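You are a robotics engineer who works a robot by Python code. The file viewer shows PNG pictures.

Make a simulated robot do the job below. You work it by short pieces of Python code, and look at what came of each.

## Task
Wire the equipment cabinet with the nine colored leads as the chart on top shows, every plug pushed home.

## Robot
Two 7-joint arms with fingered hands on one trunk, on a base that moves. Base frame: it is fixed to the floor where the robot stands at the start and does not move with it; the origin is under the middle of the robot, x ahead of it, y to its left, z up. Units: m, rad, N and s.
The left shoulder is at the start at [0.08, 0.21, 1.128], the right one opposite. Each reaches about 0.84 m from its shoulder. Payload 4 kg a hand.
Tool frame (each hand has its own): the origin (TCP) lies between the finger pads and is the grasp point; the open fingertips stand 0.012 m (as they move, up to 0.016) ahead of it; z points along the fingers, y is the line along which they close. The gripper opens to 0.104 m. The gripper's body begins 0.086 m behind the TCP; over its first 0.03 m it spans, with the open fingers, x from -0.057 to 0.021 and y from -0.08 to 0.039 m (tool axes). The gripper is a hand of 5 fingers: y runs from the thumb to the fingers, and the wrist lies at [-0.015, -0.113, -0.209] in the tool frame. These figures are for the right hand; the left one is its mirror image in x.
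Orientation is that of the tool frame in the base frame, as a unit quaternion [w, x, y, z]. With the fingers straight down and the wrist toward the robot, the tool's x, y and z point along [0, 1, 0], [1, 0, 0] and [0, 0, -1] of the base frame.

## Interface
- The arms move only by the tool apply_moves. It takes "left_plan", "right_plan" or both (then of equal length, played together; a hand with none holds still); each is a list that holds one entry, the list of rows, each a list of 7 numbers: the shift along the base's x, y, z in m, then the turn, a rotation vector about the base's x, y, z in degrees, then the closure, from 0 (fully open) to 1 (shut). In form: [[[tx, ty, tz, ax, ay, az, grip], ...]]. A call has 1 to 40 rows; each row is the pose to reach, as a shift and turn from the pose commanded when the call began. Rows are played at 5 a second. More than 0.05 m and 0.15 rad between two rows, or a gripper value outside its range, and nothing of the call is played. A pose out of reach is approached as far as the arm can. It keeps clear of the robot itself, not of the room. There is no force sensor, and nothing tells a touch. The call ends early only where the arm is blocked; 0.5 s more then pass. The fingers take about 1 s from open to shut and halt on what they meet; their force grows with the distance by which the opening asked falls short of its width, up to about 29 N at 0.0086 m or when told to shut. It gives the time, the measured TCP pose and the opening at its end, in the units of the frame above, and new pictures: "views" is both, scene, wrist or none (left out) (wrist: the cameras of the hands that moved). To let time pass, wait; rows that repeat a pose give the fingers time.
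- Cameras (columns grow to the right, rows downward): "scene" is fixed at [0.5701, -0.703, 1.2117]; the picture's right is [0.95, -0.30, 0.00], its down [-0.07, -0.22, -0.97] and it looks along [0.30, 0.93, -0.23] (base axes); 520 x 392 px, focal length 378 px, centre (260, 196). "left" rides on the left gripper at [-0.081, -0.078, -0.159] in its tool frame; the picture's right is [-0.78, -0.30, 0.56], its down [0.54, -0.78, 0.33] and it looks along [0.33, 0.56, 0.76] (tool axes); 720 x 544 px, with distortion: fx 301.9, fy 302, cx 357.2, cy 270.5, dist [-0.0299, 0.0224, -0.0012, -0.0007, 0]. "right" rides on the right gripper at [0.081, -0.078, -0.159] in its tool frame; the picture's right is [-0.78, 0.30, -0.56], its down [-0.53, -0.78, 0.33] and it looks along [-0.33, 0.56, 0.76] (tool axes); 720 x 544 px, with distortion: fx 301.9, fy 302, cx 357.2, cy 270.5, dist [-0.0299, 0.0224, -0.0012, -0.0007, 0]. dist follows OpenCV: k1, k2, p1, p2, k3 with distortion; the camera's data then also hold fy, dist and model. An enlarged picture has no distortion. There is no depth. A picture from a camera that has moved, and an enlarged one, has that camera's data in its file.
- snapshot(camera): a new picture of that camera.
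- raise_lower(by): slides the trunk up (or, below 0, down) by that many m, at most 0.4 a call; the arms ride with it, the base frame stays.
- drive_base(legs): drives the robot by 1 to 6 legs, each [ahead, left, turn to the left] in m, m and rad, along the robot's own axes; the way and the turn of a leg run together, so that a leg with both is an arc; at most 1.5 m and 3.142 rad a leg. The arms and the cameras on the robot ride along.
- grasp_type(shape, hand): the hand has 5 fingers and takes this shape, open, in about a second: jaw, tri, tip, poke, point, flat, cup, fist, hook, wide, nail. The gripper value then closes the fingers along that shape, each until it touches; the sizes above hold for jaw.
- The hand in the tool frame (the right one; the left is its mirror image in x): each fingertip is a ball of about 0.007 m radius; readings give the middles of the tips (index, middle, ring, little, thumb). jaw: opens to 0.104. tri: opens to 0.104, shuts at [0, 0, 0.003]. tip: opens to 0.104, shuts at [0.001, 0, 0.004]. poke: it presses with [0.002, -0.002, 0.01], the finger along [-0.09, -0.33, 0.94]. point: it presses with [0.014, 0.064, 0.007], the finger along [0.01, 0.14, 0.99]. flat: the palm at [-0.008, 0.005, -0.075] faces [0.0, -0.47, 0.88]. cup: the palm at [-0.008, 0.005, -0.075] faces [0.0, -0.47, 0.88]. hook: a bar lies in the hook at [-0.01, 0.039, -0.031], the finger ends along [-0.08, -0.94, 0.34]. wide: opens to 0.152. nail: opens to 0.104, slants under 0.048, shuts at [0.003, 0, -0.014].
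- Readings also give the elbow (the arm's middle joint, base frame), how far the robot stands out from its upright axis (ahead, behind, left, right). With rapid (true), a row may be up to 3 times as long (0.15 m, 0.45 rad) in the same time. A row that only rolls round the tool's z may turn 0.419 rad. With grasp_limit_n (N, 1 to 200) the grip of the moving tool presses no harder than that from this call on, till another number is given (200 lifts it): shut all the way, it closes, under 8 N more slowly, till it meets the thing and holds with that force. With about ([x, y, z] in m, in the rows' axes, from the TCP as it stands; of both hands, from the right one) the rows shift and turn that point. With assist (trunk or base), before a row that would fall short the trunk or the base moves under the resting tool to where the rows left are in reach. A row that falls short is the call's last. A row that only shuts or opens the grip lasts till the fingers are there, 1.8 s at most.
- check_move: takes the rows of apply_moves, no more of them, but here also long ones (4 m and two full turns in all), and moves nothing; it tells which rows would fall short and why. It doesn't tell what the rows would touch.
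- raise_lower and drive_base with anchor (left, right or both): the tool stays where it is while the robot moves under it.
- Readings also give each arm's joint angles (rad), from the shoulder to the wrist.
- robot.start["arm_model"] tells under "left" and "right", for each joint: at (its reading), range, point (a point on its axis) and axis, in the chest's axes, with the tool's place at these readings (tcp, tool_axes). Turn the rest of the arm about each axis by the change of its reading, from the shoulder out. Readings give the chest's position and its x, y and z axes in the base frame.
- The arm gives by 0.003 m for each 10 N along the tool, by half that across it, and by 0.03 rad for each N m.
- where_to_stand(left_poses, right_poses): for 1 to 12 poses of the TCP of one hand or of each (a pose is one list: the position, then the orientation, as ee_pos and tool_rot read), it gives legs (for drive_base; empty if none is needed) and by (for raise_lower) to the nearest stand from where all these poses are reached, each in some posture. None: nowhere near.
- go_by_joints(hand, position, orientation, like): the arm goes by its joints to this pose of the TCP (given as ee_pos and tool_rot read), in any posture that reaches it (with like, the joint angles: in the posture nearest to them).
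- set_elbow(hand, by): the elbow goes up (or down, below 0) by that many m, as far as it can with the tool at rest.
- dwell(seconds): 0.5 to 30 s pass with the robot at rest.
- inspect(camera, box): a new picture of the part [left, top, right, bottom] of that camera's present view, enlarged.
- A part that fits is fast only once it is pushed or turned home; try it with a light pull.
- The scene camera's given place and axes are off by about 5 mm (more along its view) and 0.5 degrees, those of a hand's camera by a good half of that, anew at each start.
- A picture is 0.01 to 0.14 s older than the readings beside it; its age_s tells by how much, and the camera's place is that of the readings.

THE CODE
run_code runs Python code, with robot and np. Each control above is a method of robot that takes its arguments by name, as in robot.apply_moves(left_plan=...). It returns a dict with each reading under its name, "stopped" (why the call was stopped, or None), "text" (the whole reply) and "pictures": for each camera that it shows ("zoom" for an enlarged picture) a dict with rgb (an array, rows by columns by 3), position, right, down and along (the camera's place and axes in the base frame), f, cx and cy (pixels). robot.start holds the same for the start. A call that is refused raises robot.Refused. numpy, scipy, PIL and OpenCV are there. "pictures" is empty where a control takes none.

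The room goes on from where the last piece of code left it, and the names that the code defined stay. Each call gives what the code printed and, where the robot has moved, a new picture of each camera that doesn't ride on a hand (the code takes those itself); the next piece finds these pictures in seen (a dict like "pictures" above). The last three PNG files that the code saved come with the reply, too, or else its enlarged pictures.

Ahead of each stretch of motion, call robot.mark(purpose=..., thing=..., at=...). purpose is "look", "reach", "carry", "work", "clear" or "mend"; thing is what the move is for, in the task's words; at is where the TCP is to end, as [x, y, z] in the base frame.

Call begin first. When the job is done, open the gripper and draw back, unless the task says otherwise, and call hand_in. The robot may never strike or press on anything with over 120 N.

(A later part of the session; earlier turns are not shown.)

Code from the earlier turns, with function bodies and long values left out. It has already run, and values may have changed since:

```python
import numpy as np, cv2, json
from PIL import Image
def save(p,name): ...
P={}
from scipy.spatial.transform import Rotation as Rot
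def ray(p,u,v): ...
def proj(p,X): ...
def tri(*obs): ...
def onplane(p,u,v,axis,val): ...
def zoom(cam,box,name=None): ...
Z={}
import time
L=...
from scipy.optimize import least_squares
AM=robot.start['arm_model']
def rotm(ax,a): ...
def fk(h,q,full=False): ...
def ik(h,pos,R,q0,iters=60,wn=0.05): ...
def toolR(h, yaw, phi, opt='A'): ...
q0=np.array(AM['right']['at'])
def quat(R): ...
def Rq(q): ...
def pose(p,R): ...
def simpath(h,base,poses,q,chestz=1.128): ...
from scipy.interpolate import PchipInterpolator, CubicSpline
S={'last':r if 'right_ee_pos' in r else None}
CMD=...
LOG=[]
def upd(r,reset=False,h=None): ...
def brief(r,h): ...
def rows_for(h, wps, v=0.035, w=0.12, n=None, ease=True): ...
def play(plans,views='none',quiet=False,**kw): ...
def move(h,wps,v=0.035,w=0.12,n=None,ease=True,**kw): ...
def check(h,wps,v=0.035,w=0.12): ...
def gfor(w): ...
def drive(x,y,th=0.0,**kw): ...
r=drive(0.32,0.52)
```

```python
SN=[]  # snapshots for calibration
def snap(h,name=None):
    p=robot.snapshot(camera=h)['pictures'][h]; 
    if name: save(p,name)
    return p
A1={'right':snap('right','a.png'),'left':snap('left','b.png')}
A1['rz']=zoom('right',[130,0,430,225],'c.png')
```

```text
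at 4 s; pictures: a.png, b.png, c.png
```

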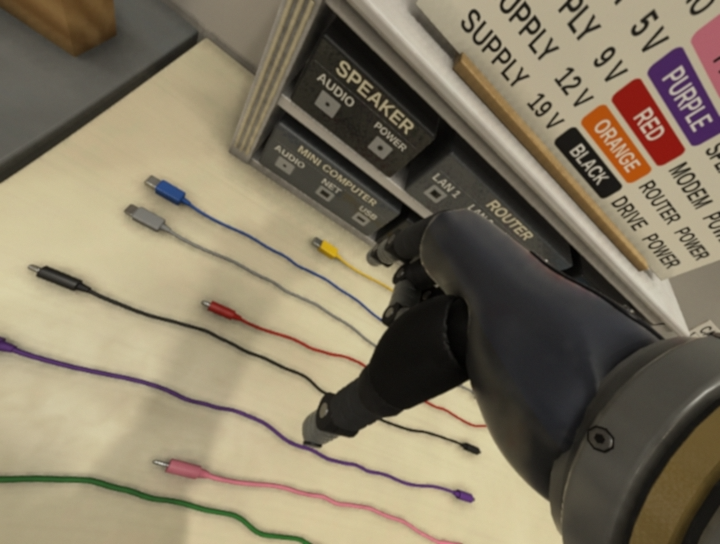

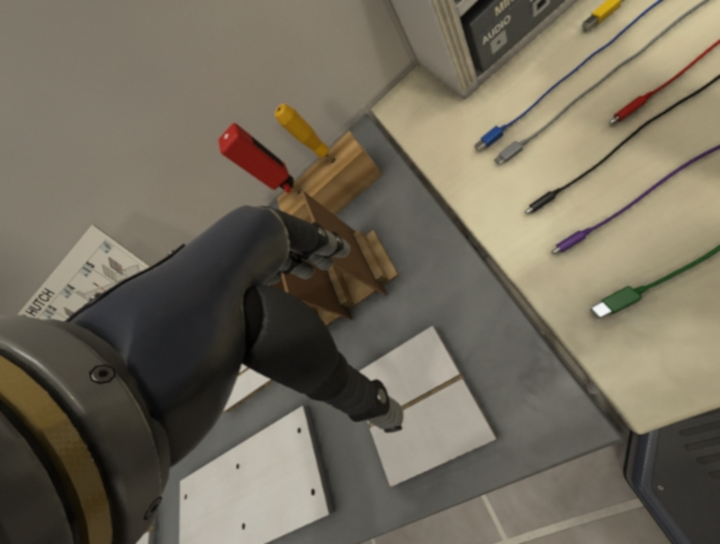

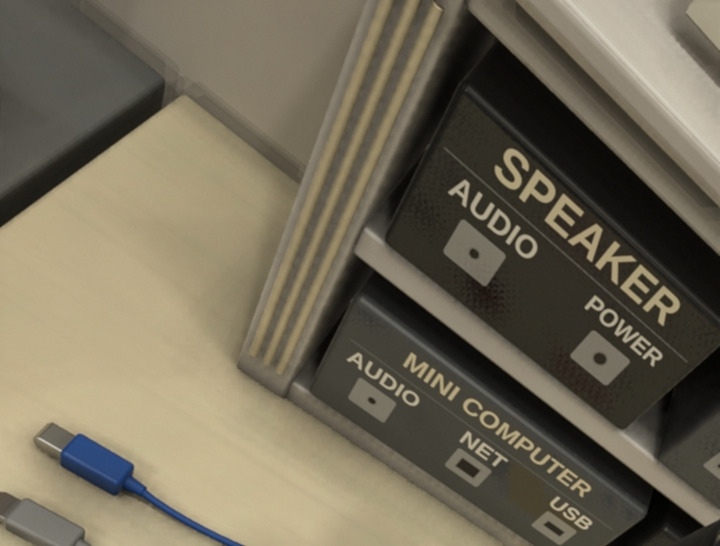

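```python
SOCK={'sp_audio':[1.078,0.568,0.952],'sp_power':[1.078,0.49,0.952],'lan1':[1.079,0.395,0.953],'lan2':[1.08,0.327,0.952],'wan':[1.08,0.26,0.952],
'pc_audio':[1.077,0.572,0.834],'pc_net':[1.078,0.504,0.834],'pc_usb':[1.079,0.435,0.835],'dr_usb':[1.081,0.356,0.835],'dr_net':[1.082,0.29,0.836],'dr_power':[1.083,0.226,0.837],
'5v':[1.084,0.155,0.838],'9v':[1.085,0.099,0.838],'12v':[1.087,0.046,0.836],'19v':[1.088,-0.009,0.836]}
SOCK['rt_power']=onplane(Z['s3'],166,82,0,1.083);SOCK['mo_net']=onplane(Z['s3'],236,114,0,1.085);SOCK['mo_power']=onplane(Z['s3'],308,144,0,1.087)
SOCK={k:np.array(v,float) for k,v in SOCK.items()}
def zoomat(cam,p,X,half=None,mag=6.0):
    # enlarged picture centred on the 3D point X (p: a present full picture of that camera)
    u,v=proj(p,X)[0]; H,W=p['rgb'].shape[:2]; hw,hh=W/mag/2,H/mag/2
    u=np.clip(u,hw,W-hw); v=np.clip(v,hh,H-hh)
    return zoom(cam,[u-hw,v-hh,u+hw,v+hh])
def rect(p,C,e1,e2,half,res):
    # resample picture p on the plane through C spanned by e1 (to the right) and e2 (up)
    h1,h2=(half,half) if np.isscalar(half) else half
    a=np.arange(-round(h1/res),round(h1/res)+1)*res; b=np.arange(-round(h2/res),round(h2/res)+1)*res
    A,B=np.meshgrid(a,-b); X=C+A[...,None]*np.array(e1)+B[...,None]*np.array(e2)
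    uv=proj(p,X.reshape(-1,3)).reshape(A.shape+(2,)).astype(np.float32)-PO
    return cv2.remap(p['rgb'],uv[...,0],uv[...,1],cv2.INTER_CUBIC)
PO=0.5
ZS={k:zoomat('scene',P['scene'],X) for k,X in SOCK.items()}
tiles=[rect(ZS[k],SOCK[k],[0,-1,0],[0,0,1],0.025,0.00025) for k in SOCK]
def mosaic(tiles,nc,name,labels=None):
    tiles=[t.copy() for t in tiles]
    if labels:
        for t,l in zip(tiles,labels): cv2.putText(t,l,(3,14),cv2.FONT_HERSHEY_SIMPLEX,0.45,(255,0,255),1)
    while len(tiles)%nc: tiles.append(np.zeros_like(tiles[0]))
    Image.fromarray(np.vstack([np.hstack(tiles[i:i+nc]) for i in range(0,len(tiles),nc)])).save(name)
mosaic(tiles,6,'a.png',list(SOCK))
print(A1['rz']['position']-A1['right']['position'],A1['rz']['along']-A1['right']['along'])
ZR1={k:zoomat('right',A1['right'],SOCK[k],mag=5) for k in['sp_audio','sp_power','lan1','pc_audio','pc_net','pc_usb']}
ZL1={k:zoomat('left',A1['left'],SOCK[k],mag=5) for k in['pc_audio','pc_net']}
tiles=[rect(z,SOCK[k],[0,-1,0],[0,0,1],0.025,0.00025) for k,z in list(ZR1.items())+list(ZL1.items())]
mosaic(tiles,4,'b.png',list(ZR1)+list(ZL1))
```

```text
[0. 0. 0.] [0. 0. 0.]
at 4 s; pictures: a.png, b.png
```

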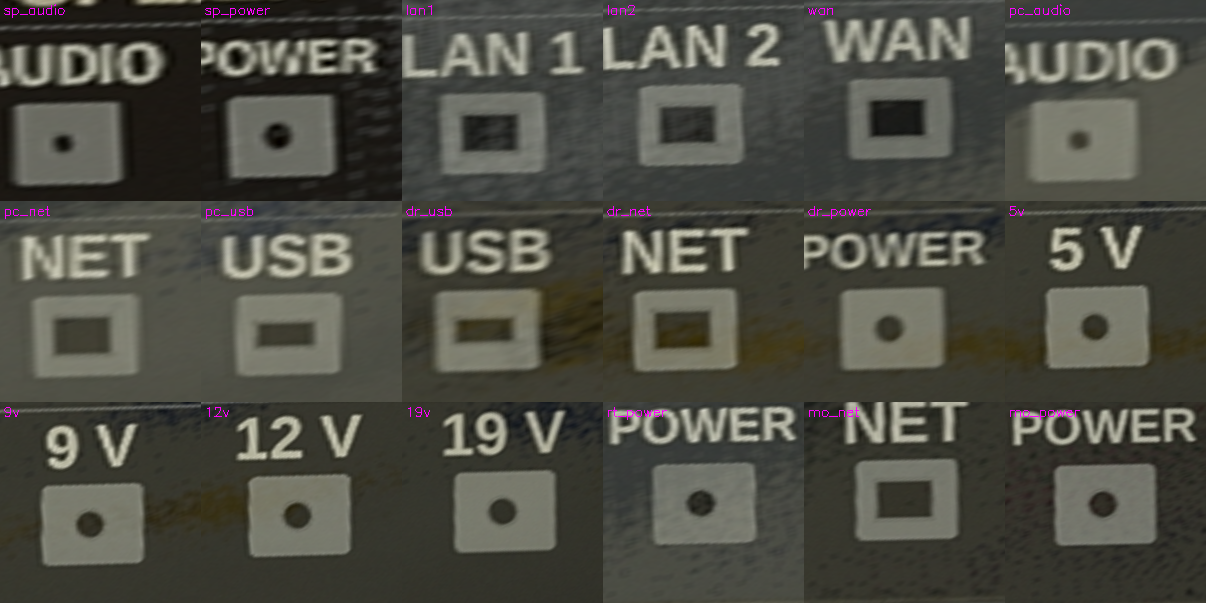

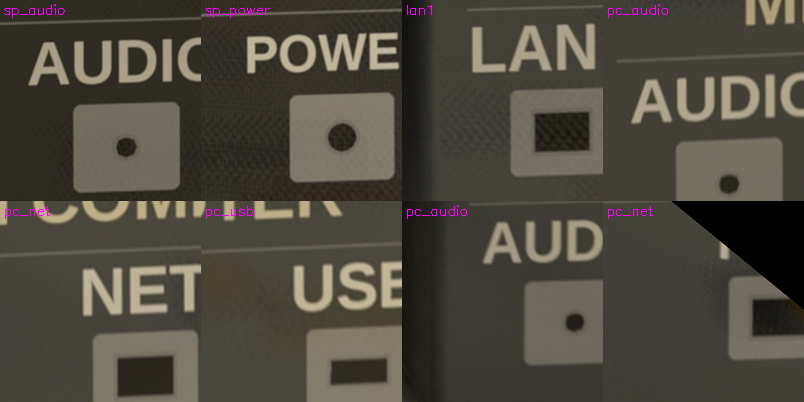

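```python
KIND={k:('net' if k in('lan1','lan2','wan','pc_net','dr_net','mo_net') else 'usb' if 'usb' in k else 'audio' if 'audio' in k else 'power') for k in SOCK}
def plate_tpl(kind,res):
    n1,n2=round(0.016/res),round(0.0125/res)
    A,B=np.meshgrid(np.arange(-n1,n1+1)*res,np.arange(-n2,n2+1)*res)
    def sb(a,b): return np.clip(np.minimum(a-np.abs(A),b-np.abs(B))/res+0.5,0,1)
    t=sb(0.013,0.0105)
    hole={'net':sb(0.007,0.005),'usb':sb(0.007,0.003),'power':np.clip((0.0035-np.hypot(A,B))/res+.5,0,1),'audio':np.clip((0.0025-np.hypot(A,B))/res+.5,0,1)}[kind]
    return cv2.GaussianBlur((t-hole).astype(np.float32),(0,0),1.2)
E1=np.array([0,-1.,0]); UP=np.array([0,0,1.])
def findplate(p,k,search=0.02,C=None,res=0.00025):
    C=SOCK[k] if C is None else C
    im=rect(p,C,E1,UP,(0.016+search,0.0125+search),res); g=im.astype(np.float32).mean(2)
    m=cv2.matchTemplate(g,plate_tpl(KIND[k],res),cv2.TM_CCOEFF_NORMED); j,i=np.unravel_index(m.argmax(),m.shape); sc=m[j,i]
    di=dj=0
    if 0<i<m.shape[1]-1 and 0<j<m.shape[0]-1:
        di=0.5*(m[j,i-1]-m[j,i+1])/(m[j,i-1]-2*m[j,i]+m[j,i+1]); dj=0.5*(m[j-1,i]-m[j+1,i])/(m[j-1,i]-2*m[j,i]+m[j+1,i])
    X=C+E1*(i+di-(m.shape[1]-1)/2)*res-UP*(j+dj-(m.shape[0]-1)/2)*res
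    return X,float(sc)
# observations are kept as directions in the camera's own axes
VIEWS={}; OBS=[]
def camR(p):
    U,_,Vt=np.linalg.svd(np.stack([p['right'],p['down'],p['along']],1)); return U@Vt
def addview(name,cam,p): VIEWS[name]={'cam':cam,'R':camR(p),'p':np.array(p['position'],float)}
def addobs(view,key,p,X=None,uv=None,sig=0.0004):
    d=(X-p['position']) if X is not None else ray(p,*uv)[1]
    d=camR(p).T@d; OBS.append((view,key,d/np.linalg.norm(d),sig))
addview('S','scene',P['scene']);addview('L0','left',P['left']);addview('R0','right',P['right']);addview('L1','left',A1['left']);addview('R1','right',A1['right'])
tiles=[];labs=[]
def dets(view,d,search=0.025,thr=0.7,sig=0.0004):
    for k,z in d:
        X,sc=findplate(z,k,search)
        tiles.append(rect(z,X,E1,UP,0.018,0.00025)); labs.append('%s %s %.2f'%(view,k[:7],sc))
        if sc>thr: addobs(view,k,z,X,sig=sig)
dets('S',ZS.items(),sig=0.0003); dets('R1',ZR1.items(),sig=0.0007); dets('L1',ZL1.items(),sig=0.0007)
dets('L0',[(k,Z['l2']) for k in['sp_audio','sp_power','lan1','lan2','wan','pc_audio','pc_net','pc_usb','dr_usb','dr_net','dr_power','5v']],sig=0.0007)
dets('R0',[(k,Z['r2']) for k in['5v','9v','12v','19v','mo_power']],sig=0.0006)
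mosaic(tiles,9,'a.png',labs)
```

```text
at 4 s; pictures: a.png
```

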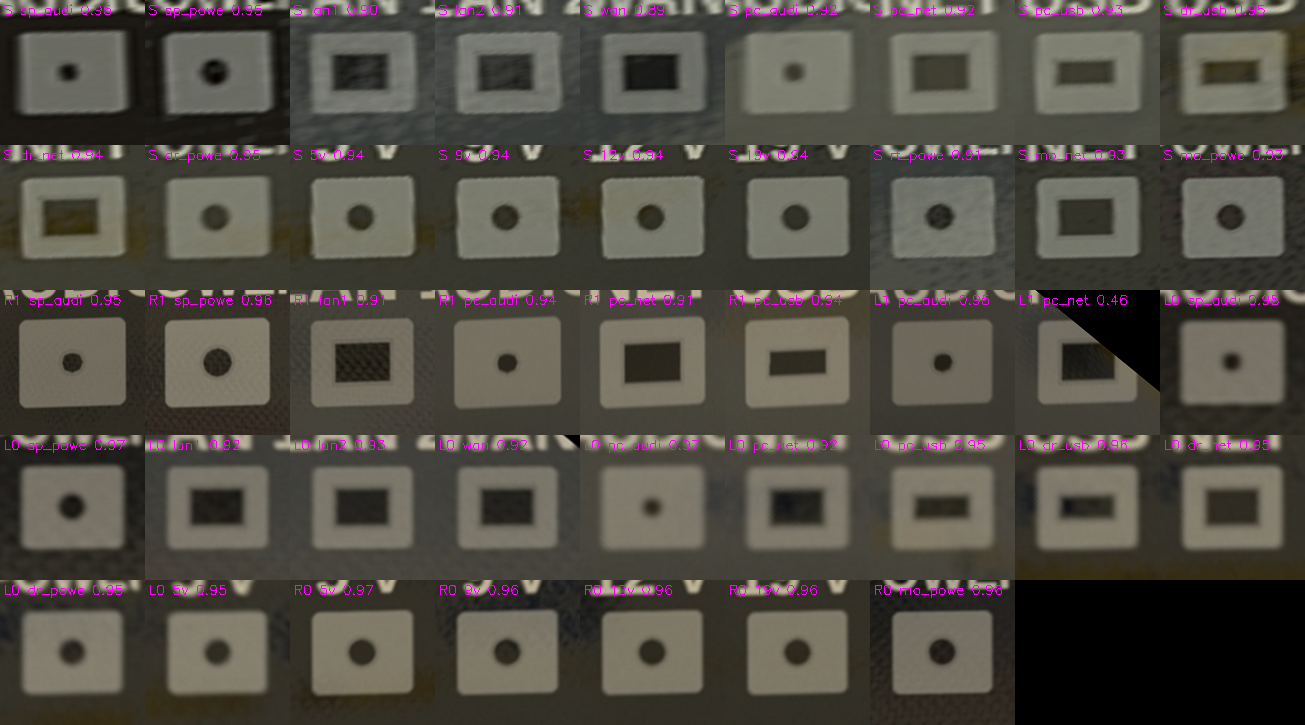

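```python
PL={k+'L':onplane(Z['s4'],*v,2,0.80) for k,v in L.items()}
for k,v in {'green':(63,145),'purple':(144,137),'black':(208,133),'gray':(296,129),'blue':(333,122),'orange':(48,266),'pink':(149,247),'red':(313,188),'yellow':(483,214)}.items(): PL[k+'R']=onplane(Z['s1'],*v,2,0.80)
def cmask(rgb,col):
    hsv=cv2.cvtColor(cv2.GaussianBlur(rgb,(0,0),0.8),cv2.COLOR_RGB2HSV).astype(float); H,S_,V=hsv[...,0]*2,hsv[...,1]/255,hsv[...,2]/255
    if col=='yellow': m=(H>35)&(H<60)&(S_>0.6)
    if col=='orange': m=(H>12)&(H<33)&(S_>0.6)
    if col=='red': m=((H>345)|(H<13))&(S_>0.6)
    if col=='pink': m=((H>315)|(H<8))&(S_>0.25)&(S_<0.7)
    if col=='purple': m=(H>255)&(H<320)&(S_>0.3)
    if col=='blue': m=(H>200)&(H<245)&(S_>0.4)
    if col=='green': m=(H>85)&(H<160)&(S_>0.35)
    if col=='black': m=V<0.24
    if col=='gray': m=(S_<0.13)&(V<0.6)
    return m.astype(np.uint8)
def body(p,X,col,rad=0.035):
    u,v=proj(p,X)[0]; s=p['f']/((X-p['position'])@p['along']); m=cmask(p['rgb'],col)
    m=cv2.morphologyEx(m,cv2.MORPH_CLOSE,cv2.getStructuringElement(cv2.MORPH_ELLIPSE,(int(0.003*s)|1,)*2))
    m=cv2.morphologyEx(m,cv2.MORPH_OPEN,cv2.getStructuringElement(cv2.MORPH_ELLIPSE,(int(0.0085*s)|1,)*2))
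    n,lab,st,ce=cv2.connectedComponentsWithStats(m)
    if n<2: return None
    d=np.hypot(ce[1:,0]-u,ce[1:,1]-v); i=d.argmin()+1
    if d.min()>rad*s: return None
    x,y,w,h,a=st[i]
    if x==0 or y==0 or x+w>=m.shape[1] or y+h>=m.shape[0]: return None
    return ce[i]+PO,(lab==i)
tiles=[];labs=[]
def crop(p,uv,m,s,size=144):
    im=p['rgb'].copy()
    if m is not None:
        cs,_=cv2.findContours(m.astype(np.uint8),cv2.RETR_EXTERNAL,cv2.CHAIN_APPROX_NONE); cv2.drawContours(im,cs,-1,(0,255,255),1)
    return cv2.resize(cv2.getRectSubPix(im,(int(s),int(s)),(float(uv[0]),float(uv[1]))),(size,size),interpolation=cv2.INTER_AREA)
def detp(view,items,sig):
    for k,z in items:
        col=k[:-1]
        if col in('gray',): continue
        b=body(z,PL[k],col)
        if b is None: print('no',view,k); continue
        s=z['f']/((PL[k]-z['position'])@z['along']); tiles.append(crop(z,b[0],b[1],0.06*s)); labs.append(view+' '+k); addobs(view,k,z,uv=b[0],sig=sig)
ZSP={k:zoomat('scene',P['scene'],X) for k,X in PL.items()}
detp('S',ZSP.items(),0.001)
detp('R0',[(k,Z['r1']) for k in PL if k[-1]=='R'],0.0015)
detp('L0',[(k,Z['l1']) for k in['greenR','purpleR','blackR','blueR']]+[(k,Z['l3']) for k in['redL','yellowL']],0.0015)
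ZR1P={k:zoomat('right',A1['right'],PL[k],mag=5) for k in['blueL','blackL','redL','yellowL','pinkL','purpleR','blackR','grayL']}
ZL1P={k:zoomat('left',A1['left'],PL[k],mag=5) for k in['blueL','blackL','redL','purpleL','greenL','grayL']}
detp('R1',ZR1P.items(),0.0015); detp('L1',ZL1P.items(),0.0015)
mosaic(tiles,9,'a.png',labs)
```

```text
no R0 blackR
no R1 blueL
at 4 s; pictures: a.png
```

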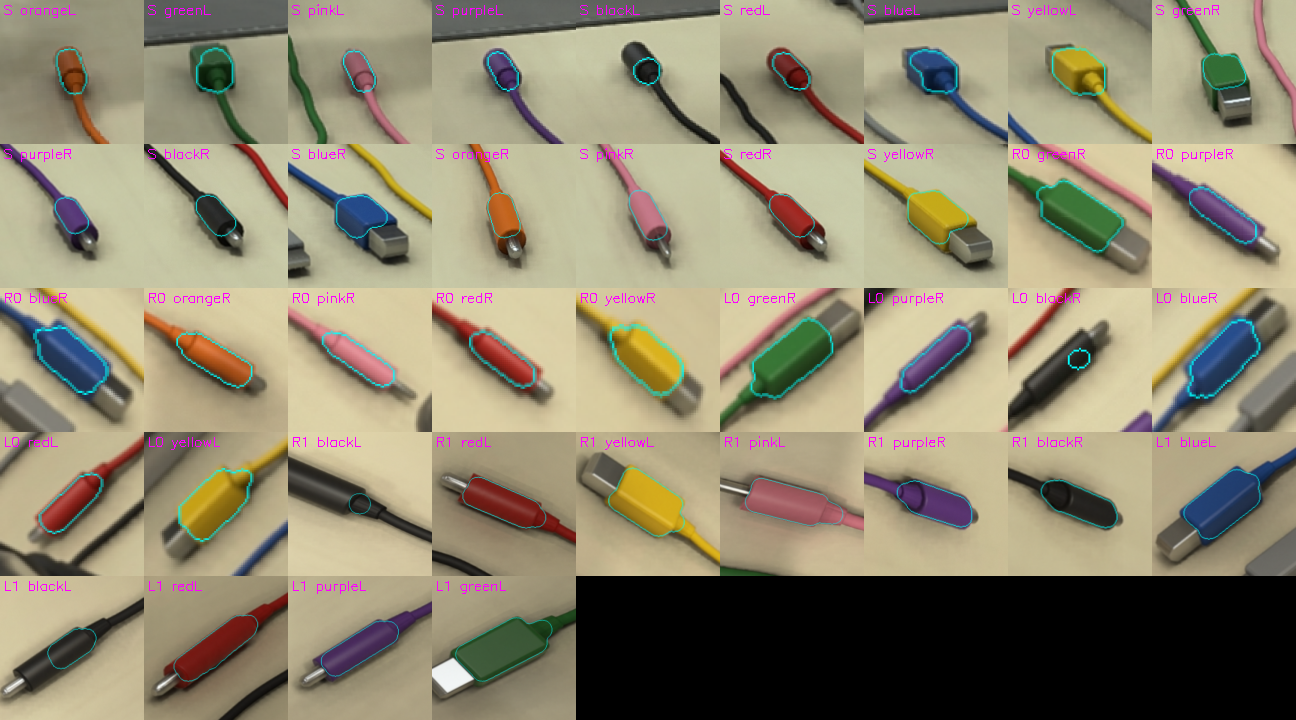

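```python
OBS=[(v,k,d,(s if k in SOCK else (0.0015 if v=='S' else 0.004))) for v,k,d,s in OBS if not k.startswith('black')]
UPPER={k for k in SOCK if SOCK[k][2]>0.9}
CAL={c:np.zeros(6) for c in('scene','left','right')}; VC={}
def ba(verbose=True,sp=0.001,sr=0.002):
    global FACE
    cams=['scene','left','right']; vs=[v for v in VIEWS if VIEWS[v]['cam']!='scene']
    ks=list(SOCK); ps=sorted({k for _,k,_,_ in OBS if k not in SOCK})
    x0=np.r_[np.concatenate([CAL[c] for c in cams]),np.concatenate([VC.get(v,np.zeros(6)) for v in vs]),np.concatenate([SOCK[k] for k in ks]),np.concatenate([PL[k] for k in ps]),[1.08,0,0.835,0.952,0.8]]
    ov=[o[0] for o in OBS]; oi=np.array([(ks+ps).index(o[1]) for o in OBS]); D=np.array([o[2] for o in OBS]); sg=np.array([o[3] for o in OBS])
    allv=list(VIEWS); vi=np.array([allv.index(v) for v in ov]); up=np.array([k in UPPER for k in ks])
    def unpack(x):
        c=x[:18].reshape(3,6); v=x[18:18+6*len(vs)].reshape(-1,6); X=x[18+6*len(vs):-5].reshape(-1,3); return c,v,X,x[-5:]
    def f(x,split=False):
        c,v,X,m=unpack(x); Rs=[];Ps=[]
        for n in allv:
            V=VIEWS[n]; e=c[cams.index(V['cam'])]
            if V['cam']!='scene': e=e+v[vs.index(n)]
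            Rs.append(V['R']@Rot.from_rotvec(e[3:]).as_matrix()); Ps.append(V['p']+V['R']@e[:3])
        Rs=np.array(Rs)[vi];Ps=np.array(Ps)[vi]
        d=np.einsum('nij,ni->nj',Rs,X[oi]-Ps); d/=np.linalg.norm(d,axis=1)[:,None]
        r1=((d-D)/sg[:,None]); Xs=X[:len(ks)]; Xp=X[len(ks):]
        if split: return r1
        pri=[c[0]/np.array([.005,.005,.008,.008,.008,.008]),c[1]/np.array([.003]*3+[.005]*3),c[2]/np.array([.003]*3+[.005]*3),(v/np.array([sp]*3+[sr]*3)).ravel(),
             (Xs[:,0]-m[0]-m[1]*(Xs[:,1]-0.28))/0.0003,(Xs[:,2]-np.where(up,m[3],m[2]))/0.0003,(Xp[:,2]-m[4])/0.0015]
        return np.concatenate([r1.ravel()]+pri)
    s=least_squares(f,x0,x_scale=0.001,loss='soft_l1',f_scale=2.0); c,v,X,m=unpack(s.x)
    for i,n in enumerate(cams): CAL[n]=c[i]
    for i,n in enumerate(vs): VC[n]=v[i]
    for i,k in enumerate(ks): SOCK[k]=X[i]
    for i,k in enumerate(ps): PL[k]=X[len(ks)+i]
    FACE=m; cov=np.linalg.inv(s.jac.T@s.jac); sd=np.sqrt(np.diag(cov))
    if verbose:
        for i,n in enumerate(cams): print(n,(c[i]*1e3).round(1),'sd',(sd[6*i:6*i+6]*1e3).round(1))
        print('face',m,'sd',sd[-5:])
        r1=np.linalg.norm(f(s.x,True),axis=1)
        for n in allv[-12:]: print(n,'rms %.2f'%np.sqrt(np.mean(r1[vi==allv.index(n)]**2)),(VC.get(n,np.zeros(6))*1e3).round(1))
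    return s
s=ba()
for k in SOCK: print(k,SOCK[k])
for k in PL: print(k,PL[k])
```

```text
scene [ -2.8  -2.3  -7.4   9.2 -13.1  -2. ] sd [3.6 2.7 4.  1.2 2.6 2.2]
left [ 0.3  2.  -0.6 -3.5  3.2 -0.6] sd [2.5 2.5 2.3 3.4 3.1 2.7]
right [ 0.7 -2.2  2.4  1.8 -2.3  0.5] sd [2.4 2.4 2.4 2.7 3.  2.6]
face [ 1.0619 -0.0429  0.8455  0.9614  0.809 ] sd [0.0026 0.003  0.0026 0.0025 0.0027]
S rms 0.29 [0. 0. 0. 0. 0. 0.]
L0 rms 0.24 [-0.1  0.3  0.1 -0.8  0.3 -0.1]
R0 rms 0.19 [-0.2 -0.   0.2 -0.4 -0.8 -0. ]
L1 rms 0.17 [ 0.1 -0.1 -0.1  0.2  0.2  0. ]
R1 rms 0.17 [ 0.3 -0.2  0.   0.7  0.4  0.1]
sp_audio [1.0498 0.5613 0.9614]
sp_power [1.053  0.4866 0.9614]
lan1 [1.057  0.3938 0.9614]
lan2 [1.0598 0.329  0.9614]
wan [1.0626 0.2641 0.9614]
pc_audio [1.0497 0.5653 0.8455]
pc_net [1.0525 0.4989 0.8455]
pc_usb [1.0553 0.4323 0.8455]
dr_usb [1.0587 0.3555 0.8455]
dr_net [1.0614 0.2924 0.8455]
dr_power [1.0641 0.2292 0.8455]
5v [1.0671 0.1592 0.8454]
9v [1.0694 0.1042 0.8454]
12v [1.0718 0.0493 0.8454]
19v [ 1.0742 -0.0057  0.8455]
rt_power [1.0654 0.1991 0.9614]
mo_net [1.0697 0.0993 0.9614]
mo_power [1.0733 0.0144 0.9614]
orangeL [0.6151 0.4744 0.809 ]
greenL [0.6631 0.6756 0.8085]
pinkL [0.6994 0.4843 0.8085]
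purpleL [0.7406 0.6718 0.8086]
blackL [0.8199 0.6347 0.8   ]
redL [0.8452 0.5311 0.8083]
grayL [0.9105 0.6167 0.8   ]
blueL [0.9398 0.6501 0.8088]
yellowL [0.9986 0.4479 0.8088]
greenR [0.6818 0.1101 0.8102]
purpleR [0.7639 0.1051 0.8094]
blackR [0.8423 0.087  0.8   ]
grayR [0.9312 0.0681 0.8   ]
blueR [0.962  0.0825 0.8097]
orangeR [ 0.6391 -0.088   0.8093]
pinkR [ 0.7211 -0.0838  0.8083]
redR [ 0.8847 -0.0357  0.809 ]
yellowR [ 1.0035 -0.1205  0.8092]
at 4 s; pictures: none, as the robot has not moved
```

```python
def cal(p,cam,extra=None):
    q=dict(p); R=camR(p); e=CAL[cam]+(0 if extra is None else extra)
    q['position']=np.array(p['position'])+R@e[:3]; R2=R@Rot.from_rotvec(e[3:]).as_matrix()
    q['right'],q['down'],q['along']=R2.T; return q
def faceaxes():
    global E1,NIN,YAW
    NIN=np.array([1,-FACE[1],0]); NIN/=np.linalg.norm(NIN); E1=np.array([NIN[1],-NIN[0],0]); YAW=np.degrees(np.arctan2(NIN[1],NIN[0]))
faceaxes(); print(YAW)
PL['grayL']=np.array([0.898,0.645,0.808]);PL['blackL']=np.array([0.805,0.663,0.808]);PL['grayR']=np.array([0.92,0.077,0.808]);PL['blackR']=np.array([0.83,0.095,0.808])
PHI=53
robot.mark(purpose='reach',thing='yellow lead, left plug',at=[0.995,0.44,0.86])
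r=move('right',[([0.93,0.43,0.93],toolR('right',55,65),0.5),([0.992,0.438,0.86],toolR('right',92,PHI),gfor(0.032))],views='wrist')
p=r['pictures']['right']; save(p,'a.png'); A2={'right':p}
z=zoomat('right',cal(p,'right'),PL['yellowL'],mag=3); save(z,'b.png'); A2['z']=z
```

```text
2.4571466966416033
right t 8.8 stopped None pos [0.9935 0.4378 0.862 ] pos-cmd mm [ 1.5 -0.2  2. ] rot deg [-0.23 -0.01  0.05] w 0.0311
   tips [0.0003, 0.0232, 0.0038] [0.0006, -0.0245, 0.003] q [-0.37, 0.949, 0.824, 1.075, 0.11, -1.339, -0.185] elbow [0.61, 0.4112, 0.9422] chest [0.3248, 0.5268, 1.1277]
   > right joints allow a turn about the tool's z of: [1.571, -1.047]
at 9 s; pictures: scene, a.png, b.png
```

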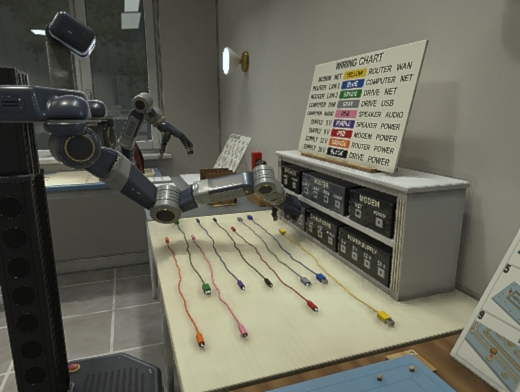

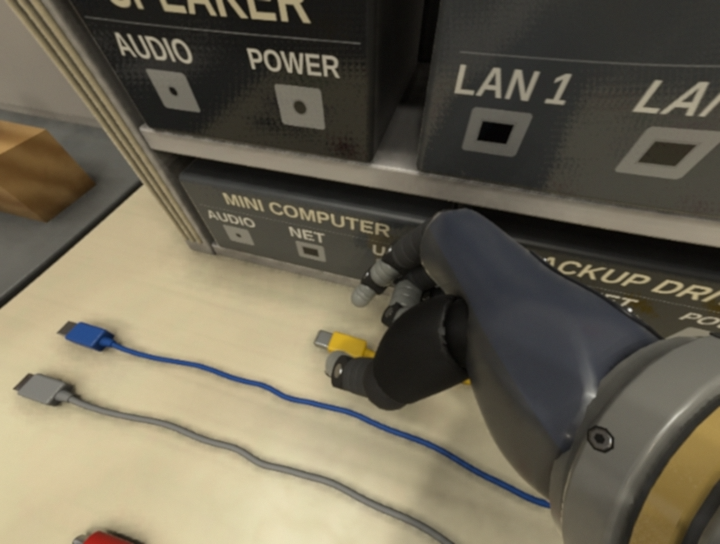

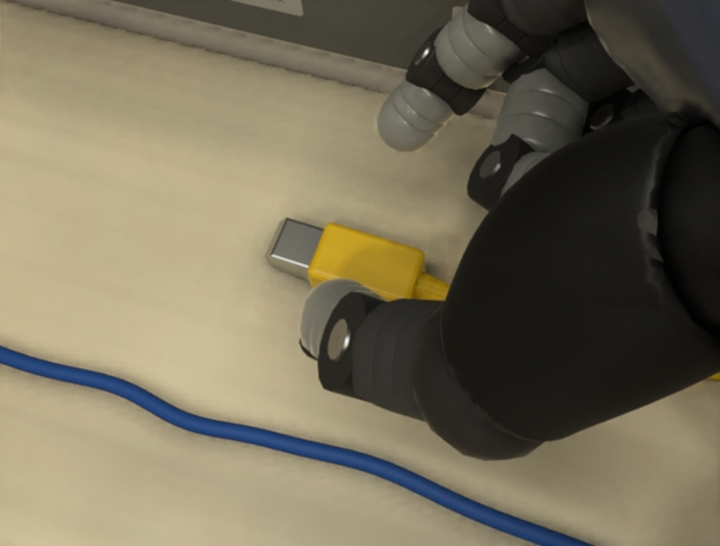

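```python
def addplates(view,cam,p,keys,sig=0.0008,mag=3,search=0.008,thr=0.8):
    addview(view,cam,p); pc=cal(p,cam); tl=[];lb=[]
    for k in keys:
        z=zoomat(cam,pc,SOCK[k],mag=mag); zc=cal(z,cam); X,sc=findplate(zc,k,search)
        tl.append(rect(zc,X,E1,UP,0.018,0.00025)); lb.append('%s %.2f'%(k,sc)); print(k,((X-SOCK[k])*1e3).round(1),round(sc,2))
        if sc>thr: addobs(view,k,zc,X,sig=sig)
    return tl,lb
tl,lb=addplates('R2','right',A2['right'],['sp_audio','sp_power','lan1','lan2','pc_audio','pc_net'],sig=0.001)
s=ba(); faceaxes()
mosaic(tl,6,'a.png',lb)
z=zoom('scene',[255,175,335,245],'b.png')
z=zoom('right',[120,110,440,350],'c.png'); A2['z2']=z
```

```text
sp_audio [ 0.1 -2.7  0.7] 0.88
sp_power [ 0.1 -2.7  0.6] 0.88
lan1 [ 0.1 -2.5  0.9] 0.82
lan2 [ 0.1 -2.2  0.7] 0.79
pc_audio [ 0.1 -2.8  0.7] 0.9
pc_net [ 0.1 -2.7  0.7] 0.88
scene [ -2.6  -0.9  -8.7   9.  -12.5  -1.7] sd [3.5 2.3 3.6 1.1 2.4 2.1]
left [ 1.1  1.6 -0.  -3.4  4.1  0.2] sd [2.4 2.4 2.2 3.2 3.  2.6]
right [ 0.2 -1.2  4.1  1.9 -1.5  1.4] sd [1.9 2.1 2.  2.2 2.6 2.3]
face [ 1.0622 -0.0425  0.8441  0.96    0.8075] sd [0.0025 0.0028 0.002  0.0019 0.0021]
S rms 0.29 [0. 0. 0. 0. 0. 0.]
L0 rms 0.24 [-0.   0.3  0.1 -0.8  0.3 -0. ]
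R0 rms 0.18 [-0.2  0.1  0.3 -0.6 -0.7 -0. ]
L1 rms 0.19 [ 0.1 -0.1 -0.1  0.3  0.3  0.1]
R1 rms 0.18 [ 0.7 -0.2 -0.   0.5  0.9  0. ]
R2 rms 0.18 [-0.5 -0.   0.1  0.4 -0.4  0.2]
at 9 s; pictures: a.png, b.png, c.png
```

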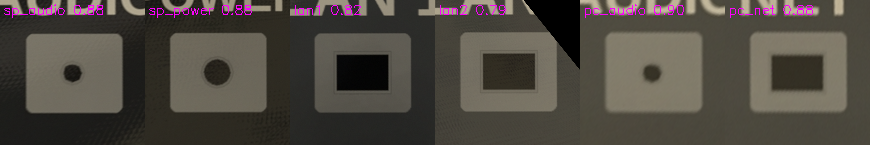

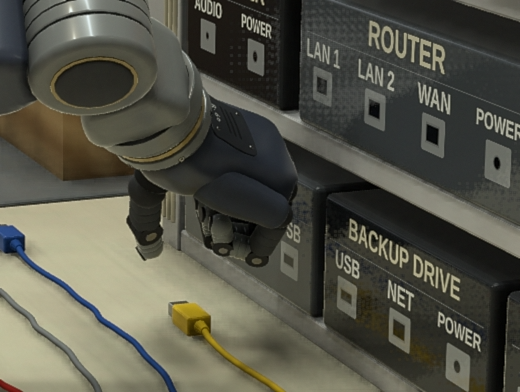

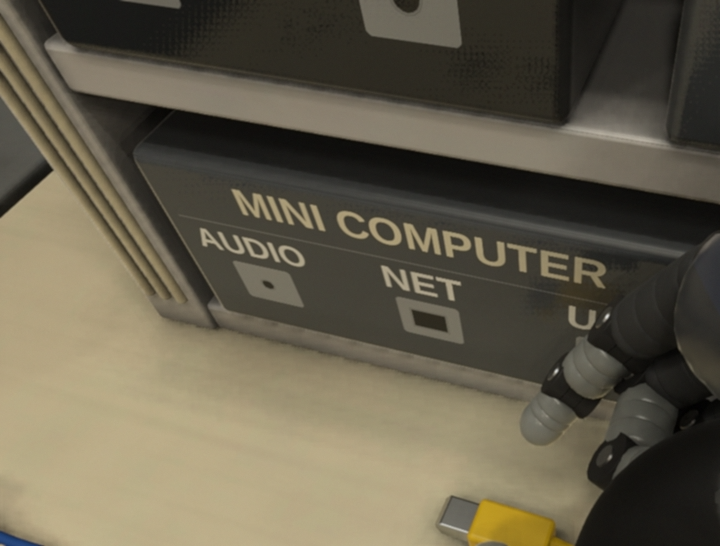

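```python
def plate_tpl(kind,res):
    n1,n2=round(0.016/res),round(0.0125/res)
    A,B=np.meshgrid(np.arange(-n1,n1+1)*res,np.arange(-n2,n2+1)*res)
    def sb(a,b): return np.clip(np.minimum(a-np.abs(A),b-np.abs(B))/res+0.5,0,1)
    t=sb(0.012,0.01)
    hole={'net':sb(0.0065,0.0045),'usb':sb(0.0065,0.0028),'power':np.clip((0.0033-np.hypot(A,B))/res+.5,0,1),'audio':np.clip((0.0022-np.hypot(A,B))/res+.5,0,1)}[kind]
    return cv2.GaussianBlur((t-hole).astype(np.float32),(0,0),1.2)
def grid(im,res,step=0.005):
    im=im.copy(); H,W=im.shape[:2]; n=step/res; ov=im.copy()
    for i in range(-20,21):
        c=(255,0,0) if i==0 else (0,255,255)
        x=int(round((W-1)/2+i*n)); y=int(round((H-1)/2+i*n)); cv2.line(ov,(x,0),(x,H),c,1); cv2.line(ov,(0,y),(W,y),c,1)
    return cv2.addWeighted(im,0.7,ov,0.3,0)
pc=cal(A2['right'],'right',VC['R2'])
ZR2P={k:zoomat('right',pc,PL[k],mag=5) for k in['yellowL','blueL','grayL']}
tl=[]
for k,z,v,cam in [('yellowL',ZR2P['yellowL'],'R2','right'),('blueL',ZR2P['blueL'],'R2','right'),('grayL',ZR2P['grayL'],'R2','right'),('redL',ZR1P['redL'],'R1','right'),('pinkL',ZR1P['pinkL'],'R1','right'),('purpleL',ZL1P['purpleL'],'L1','left'),('greenL',ZL1P['greenL'],'L1','left'),('grayL',ZL1P['grayL'],'L1','left')]:
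    tl.append(grid(rect(cal(z,cam,VC[v]),PL[k],[0,-1,0],[1,0,0],(0.036,0.017),0.000125),0.000125))
mosaic(tl,2,'a.png')
```

```text
at 9 s; pictures: a.png
```

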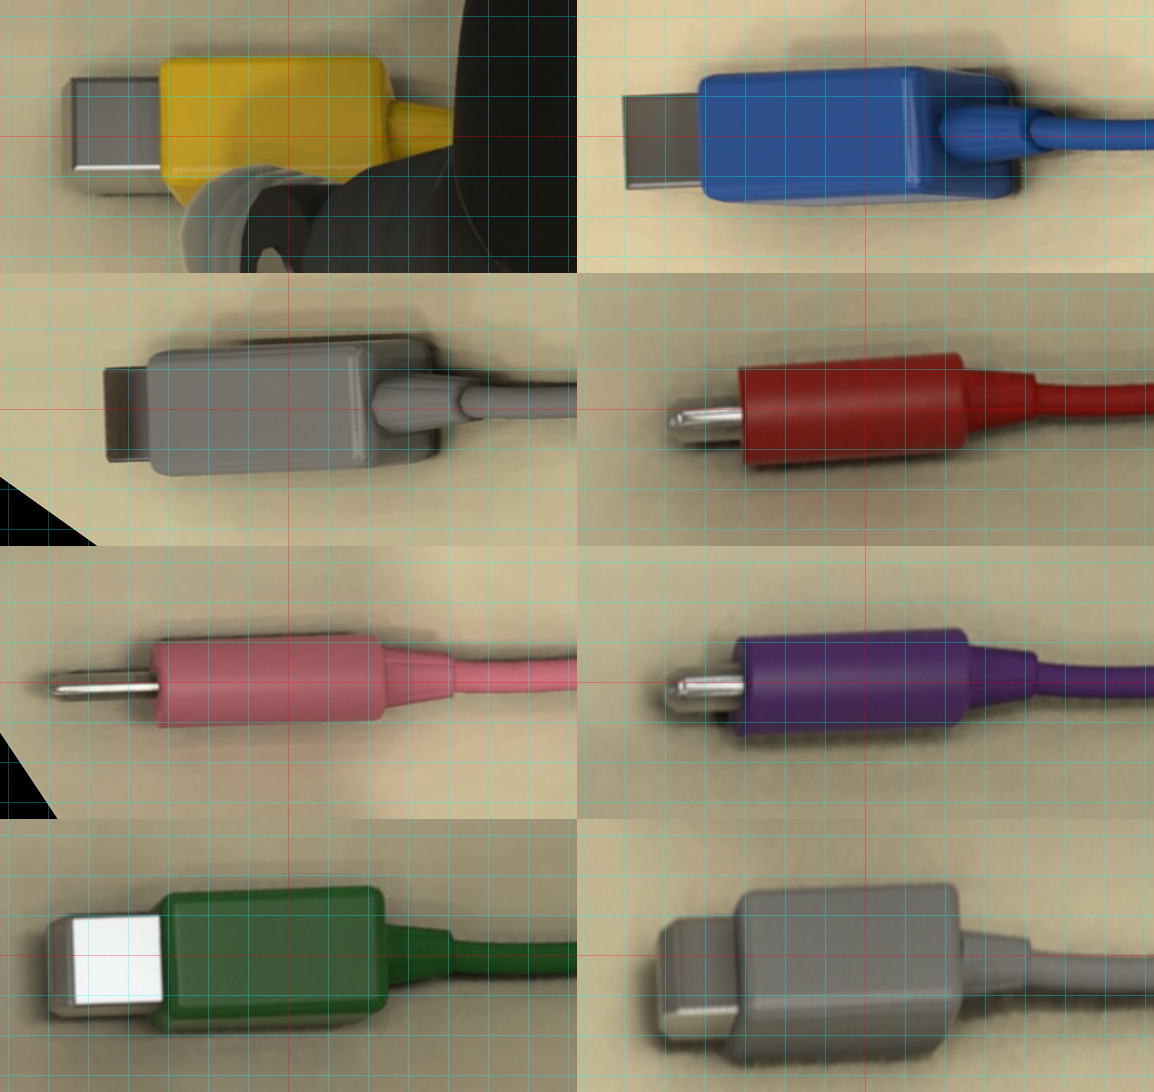

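```python
from scipy.optimize import minimize
from scipy.ndimage import map_coordinates
DIM={'net':dict(L=.028,W=.016,H=.013,l=.012,w=.0116,h=.008),'usb':dict(L=.028,W=.016,H=.011,l=.010,w=.012,h=.0046),
     'power':dict(L=.028,W=.012,H=.012,l=.0095,w=.0055,h=.0055),'audio':dict(L=.028,W=.011,H=.011,l=.014,w=.0035,h=.0035)}
CK={'yellow':'net','blue':'net','green':'net','gray':'usb','pink':'audio','red':'power','black':'power','purple':'power','orange':'power'}
def plugR(yaw,pitch,roll): return Rot.from_euler('ZYX',[yaw,-pitch,roll],degrees=True).as_matrix()
def parts(kind,d):
    rel=('cyl',-d['L']-0.009,-d['L'],0.004,0.0028)
    if kind in('net','usb'): return [('box',-d['L'],0,d['W'],d['H'],0.0016),('box',-0.002,d['l'],d['w'],d['h'],0.0005),rel]
    return [('cyl',-d['L'],0,d['W']/2,d['W']/2),('pin',-0.002,d['l'],d['w']/2,d['w']/2),rel]
def inside(pt,X,m=0.0003):
    if pt[0]=='box': return (X[...,0]>pt[1]+m)&(X[...,0]<pt[2]-m)&(np.abs(X[...,1])<pt[3]/2-m)&(np.abs(X[...,2])<pt[4]/2-m)
    rr=pt[3]+(pt[4]-pt[3])*(pt[2]-X[...,0])/(pt[2]-pt[1])
    return (X[...,0]>pt[1]+m)&(X[...,0]<pt[2]-m)&(np.hypot(X[...,1],X[...,2])<rr-m)
def edges(kind,d,c,step=0.001):
    # c: camera in plug axes -> points, tangents, weights of the visible outline
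    Ps=[];Ts=[];Ws=[];Id=[]; pts=parts(kind,d); ex=np.array([1.,0,0])
    def seg(a,b,w,i):
        n=max(2,int(np.linalg.norm(b-a)/step)); u=(np.arange(n)+.5)/n
        Ps.append(a+u[:,None]*(b-a)); Ts.append(np.tile((b-a)/np.linalg.norm(b-a),(n,1))); Ws.append(np.full(n,w)); Id.append(np.full(n,i))
    for i,pt in enumerate(pts):
        wp=0.6 if i==2 else 1.0
        if pt[0]=='box':
            r_=pt[5]; ce=np.array([(pt[1]+pt[2])/2,0,0]); hs=np.array([(pt[2]-pt[1])/2,pt[3]/2,pt[4]/2])-r_
            for ax in range(3):
                j,k=[a for a in range(3) if a!=ax]
                for sj in(-1,1):
                    for sk in(-1,1):
                        m=ce.copy(); m[j]+=sj*hs[j]; m[k]+=sk*hs[k]; v=c-m; fj,fk_=v[j]*sj>0,v[k]*sk>0
                        if not(fj or fk_): continue
                        e=np.eye(3)[ax]; o=np.zeros(3); o[j]=sj;o[k]=sk
                        if fj and fk_: n=o/np.sqrt(2); w=0.25 if i==1 else 0.0
                        else: n=np.cross(e,v); n/=np.linalg.norm(n); n*=np.sign(n@o); w=1.0
                        if w>0: seg(m+n*r_-e*hs[ax],m+n*r_+e*hs[ax],w*wp,i)
        else:
            x0,x1=pt[1],pt[2]; v=c-np.array([(x0+x1)/2,0,0]); n=np.cross(ex,v); n/=np.linalg.norm(n); b=np.cross(n,ex)
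            x1e=x1-pt[3] if pt[0]=='pin' else x1
            for s_ in(-1,1): seg(ex*x0+s_*n*pt[4],ex*x1e+s_*n*pt[3],wp,i)
            if pt[0]=='pin':
                vv=c-ex*x1e; vv/=np.linalg.norm(vv); t_=np.cross(vv,n); t_*=np.sign(t_[0]); a=np.linspace(0.25,np.pi-0.25,7)
                Ps.append(ex*x1e+pt[3]*(np.cos(a)[:,None]*n+np.sin(a)[:,None]*t_)); Ts.append(-np.sin(a)[:,None]*n+np.cos(a)[:,None]*t_); Ws.append(np.full(7,1.2)); Id.append(np.full(7,i))
            elif i==0:
                for xe,sg in((x0,-1),(x1,1)):
                    a=np.linspace(0.15,np.pi-0.15,14); facing=(c[0]-xe)*sg>0; bb=-b if facing else b
                    Ps.append(ex*xe+pt[3]*(np.cos(a)[:,None]*n+np.sin(a)[:,None]*bb)); Ts.append(-np.sin(a)[:,None]*n+np.cos(a)[:,None]*bb); Ws.append(np.full(14,1.0)); Id.append(np.full(14,i))
    Pp,T,W,I=np.vstack(Ps),np.vstack(Ts),np.concatenate(Ws),np.concatenate(Id)
    v=c-Pp; v/=np.linalg.norm(v,axis=1)[:,None]; ts=np.arange(0,0.04,0.0008); Xr=Pp[:,None]+ts[None,:,None]*v[:,None]; keep=np.ones(len(Pp),bool)
    for i,pt in enumerate(pts):
        keep&=~(inside(pt,Xr).any(1)&(I!=i))
        if i==0:  # outline of the relief seen against the body has no contrast
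            keep&=~(inside(pt,Pp[:,None]-ts[None,:,None]*v[:,None]).any(1)&(I==2))
    return Pp[keep],T[keep],W[keep],I[keep]
def occluded(X,C,caps):
    k=np.zeros(len(X),bool)
    for a,b,r_ in caps:
        for s_ in np.linspace(0,1,max(2,int(np.linalg.norm(b-a)/0.003))):
            m=a+s_*(b-a); v=C-X; v/=np.linalg.norm(v,axis=1)[:,None]; t=np.maximum(((m-X)*v).sum(1),0)
            k|=np.linalg.norm(X+t[:,None]*v-m,axis=1)<r_
    return k
def prep(p,sig):
    lab=cv2.cvtColor(p['rgb'].astype(np.float32)/255,cv2.COLOR_RGB2Lab); g=cv2.GaussianBlur(lab,(0,0),sig)
    return cv2.Sobel(g,cv2.CV_32F,1,0,ksize=3)/8*sig*2.5,cv2.Sobel(g,cv2.CV_32F,0,1,ksize=3)/8*sig*2.5
def samp(G,uv):
    return cv2.remap(G,(uv[:,0:1]-PO).astype(np.float32),(uv[:,1:2]-PO).astype(np.float32),cv2.INTER_LINEAR)[:,0]
def fitplug(kind,pics,x0,sd,caps=(),scales=(0.0012,0.0006,0.0003),prior=None,d=None,face=False,wts=None,lam=0.004):
    # x = shoulder centre xyz, yaw, pitch, roll(deg); sd: prior sd (0 = fixed)
    d=d or DIM[kind]; x=np.array(x0,float); x0=x.copy(); sd=np.array(sd,float); fr=sd>0; un=np.array([.001,.001,.001,2,2,4.])
    for sc in scales:
        dat=[]
        for p in pics:
            R=plugR(*x[3:]); s_=p['f']/((x[:3]-p['position'])@p['along']); Pp,T,W,I=edges(kind,d,R.T@(p['position']-x[:3]))
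            Xw=Pp@R.T+x[:3]; k=~occluded(Xw,p['position'],caps)
            if face: k&=(Xw-SOCK['wan'])@NIN<0
            uv=proj(p,Xw); t=(proj(p,Xw+1e-4*T@R.T)-uv)/(1e-4*s_); ln=np.linalg.norm(t,axis=1); n=np.stack([-t[:,1],t[:,0]],1)/ln[:,None]
            dat.append((p,prep(p,max(0.7,sc*s_)),Pp[k],n[k],(W*np.clip(ln,0.2,1))[k]))
        def cost(y):
            xx=x.copy(); xx[fr]+=y*un[fr]; R=plugR(*xx[3:]); c=0
            for i,(p,(gx,gy),Pp,n,W) in enumerate(dat):
                uv=proj(p,Pp@R.T+xx[:3]); g=np.linalg.norm(samp(gx,uv)*n[:,:1]+samp(gy,uv)*n[:,1:],axis=1)
                c-=(1 if wts is None else wts[i])*(W*np.sqrt(g+1.0)).sum()/(W.sum()+5)/4
            return c+lam*(((xx-x0)[fr]/sd[fr])**2).sum()+(lam*prior(xx) if prior else 0)
        s=minimize(cost,np.zeros(fr.sum()),method='Nelder-Mead',options=dict(initial_simplex=np.vstack([np.zeros(fr.sum()),np.eye(fr.sum())*sc*1200]),xatol=0.01,fatol=1e-5,maxfev=1500,adaptive=True))
        x[fr]+=s.x*un[fr]
    return x,-s.fun
def overlay(kind,p,x,size=420,span=0.06,caps=(),marks=(),cen=-0.008,d=None,face=False):
    R=plugR(*x[3:]); C=x[:3]+cen*R[:,0]; s_=p['f']/((C-p['position'])@p['along']); u,v=proj(p,C)[0]; k=size/(span*s_)
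    M=np.array([[k,0,size/2-k*(u-PO)],[0,k,size/2-k*(v-PO)]]); im=cv2.warpAffine(p['rgb'],M,(size,size),flags=cv2.INTER_CUBIC)
    im=(255*(im/255.)**0.8).astype(np.uint8)
    Pp,T,W,I=edges(kind,d or DIM[kind],R.T@(p['position']-x[:3])); Xw=Pp@R.T+x[:3]; kk=~occluded(Xw,p['position'],caps)
    if face: kk&=(Xw-SOCK['wan'])@NIN<0
    f_=lambda X:((proj(p,X)-[u,v])*k+size/2)
    for a in f_(Xw[kk]): cv2.circle(im,(int(round(a[0]*8)),int(round(a[1]*8))),8,(0,255,255),-1,cv2.LINE_AA,3)
    for X in marks:
        a=f_(X)[0]; cv2.drawMarker(im,(int(round(a[0])),int(round(a[1]))),(255,0,255),cv2.MARKER_CROSS,12,1)
    return im
def cv_(z,v): return cal(z,VIEWS[v]['cam'],VC.get(v))
sets={'yellowL':[cv_(ZR2P['yellowL'],'R2'),cv_(ZR1P['yellowL'],'R1'),cv_(ZSP['yellowL'],'S')],'blueL':[cv_(ZR2P['blueL'],'R2'),cv_(ZL1P['blueL'],'L1'),cv_(ZSP['blueL'],'S')],
'grayL':[cv_(ZR2P['grayL'],'R2'),cv_(ZL1P['grayL'],'L1'),cv_(ZSP['grayL'],'S')],'redL':[cv_(ZR1P['redL'],'R1'),cv_(ZL1P['redL'],'L1'),cv_(ZSP['redL'],'S')]}
tl=[];FIT={}
t0=time.time()
for k,pics in sets.items():
    x,sc=fitplug(CK[k[:-1]],pics,np.r_[PL[k]+[0,0.016,0],92,0,0],[.004,.004,.003,6,2,0]); FIT[k]=x; print(k,x,sc)
    tl+=[overlay(CK[k[:-1]],p,x,size=330) for p in pics]
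print(time.time()-t0); mosaic(tl,3,'a.png')
```

```text
yellowL [ 0.9995  0.4615  0.8065 89.8437 -0.1708  0.    ] 2.8880836584915275
blueL [ 0.9398  0.6642  0.8062 91.5783 -0.8153  0.    ] 3.397271935134125
grayL [ 0.8975  0.6615  0.8037 92.3291 -3.6086  0.    ] 2.576642654123071
redL [ 0.8449  0.5452  0.806  93.7103 -0.1332  0.    ] 3.094163192819186
6.287146091461182
at 9 s; pictures: a.png
```

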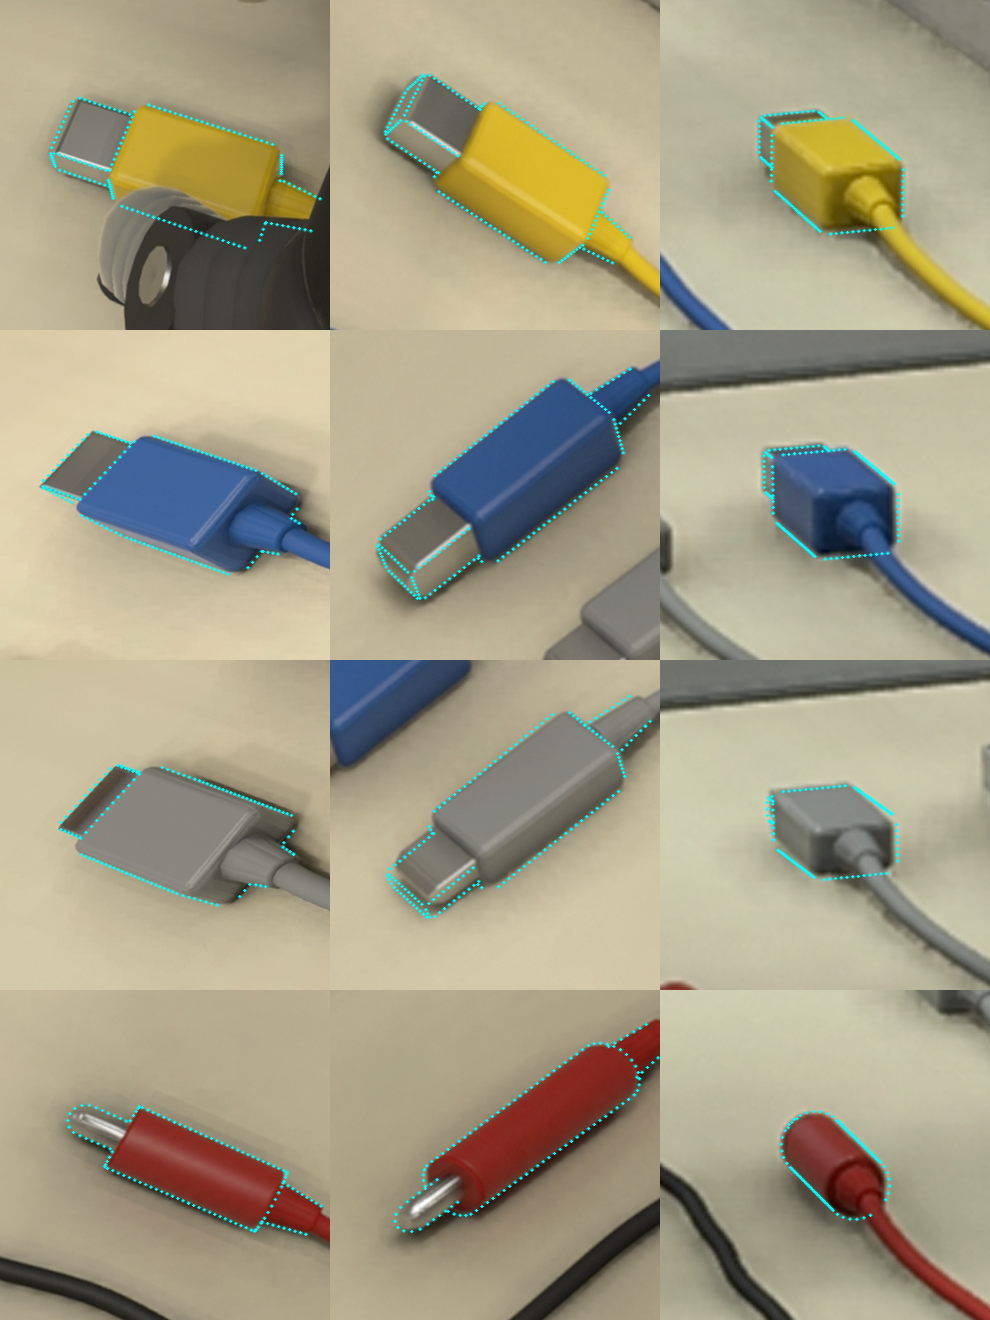

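```python
def tipsw(r,h,p=None):
    R=Rq(r[h+'_tool_rot']); T=np.array(r[h+'_ee_pos']); f=np.array(r[h+'_fingertips'])
    return T+f[0]@R.T,T+f[4]@R.T
def drawball(im,p,X,rad,col=(0,255,255)):
    v=X-p['position']; v/=np.linalg.norm(v); a=np.cross(v,[0,0,1.]); a/=np.linalg.norm(a); b=np.cross(v,a); t=np.linspace(0,2*np.pi,40)
    for q in proj(p,X+rad*(np.cos(t)[:,None]*a+np.sin(t)[:,None]*b))-PO: cv2.circle(im,(int(q[0]*8),int(q[1]*8)),8,col,-1,cv2.LINE_AA,3)
r=S['last']; ti,tt=tipsw(r,'right'); pc=cal(A2['right'],'right')
z=zoomat('right',pc,(ti+tt)/2,mag=4.5); zc=cal(z,'right'); im=z['rgb'].copy(); A2['tips']=z; A2['r']=r
drawball(im,zc,ti,0.007); drawball(im,zc,tt,0.007)
Image.fromarray(im).resize((1440,1092),Image.BICUBIC).save('a.png'); print(z['f'],proj(zc,ti),proj(zc,tt))
```

```text
1350.0 [[408.2095 130.2769]] [[303.9479 432.7496]]
at 9 s; pictures: a.png
```

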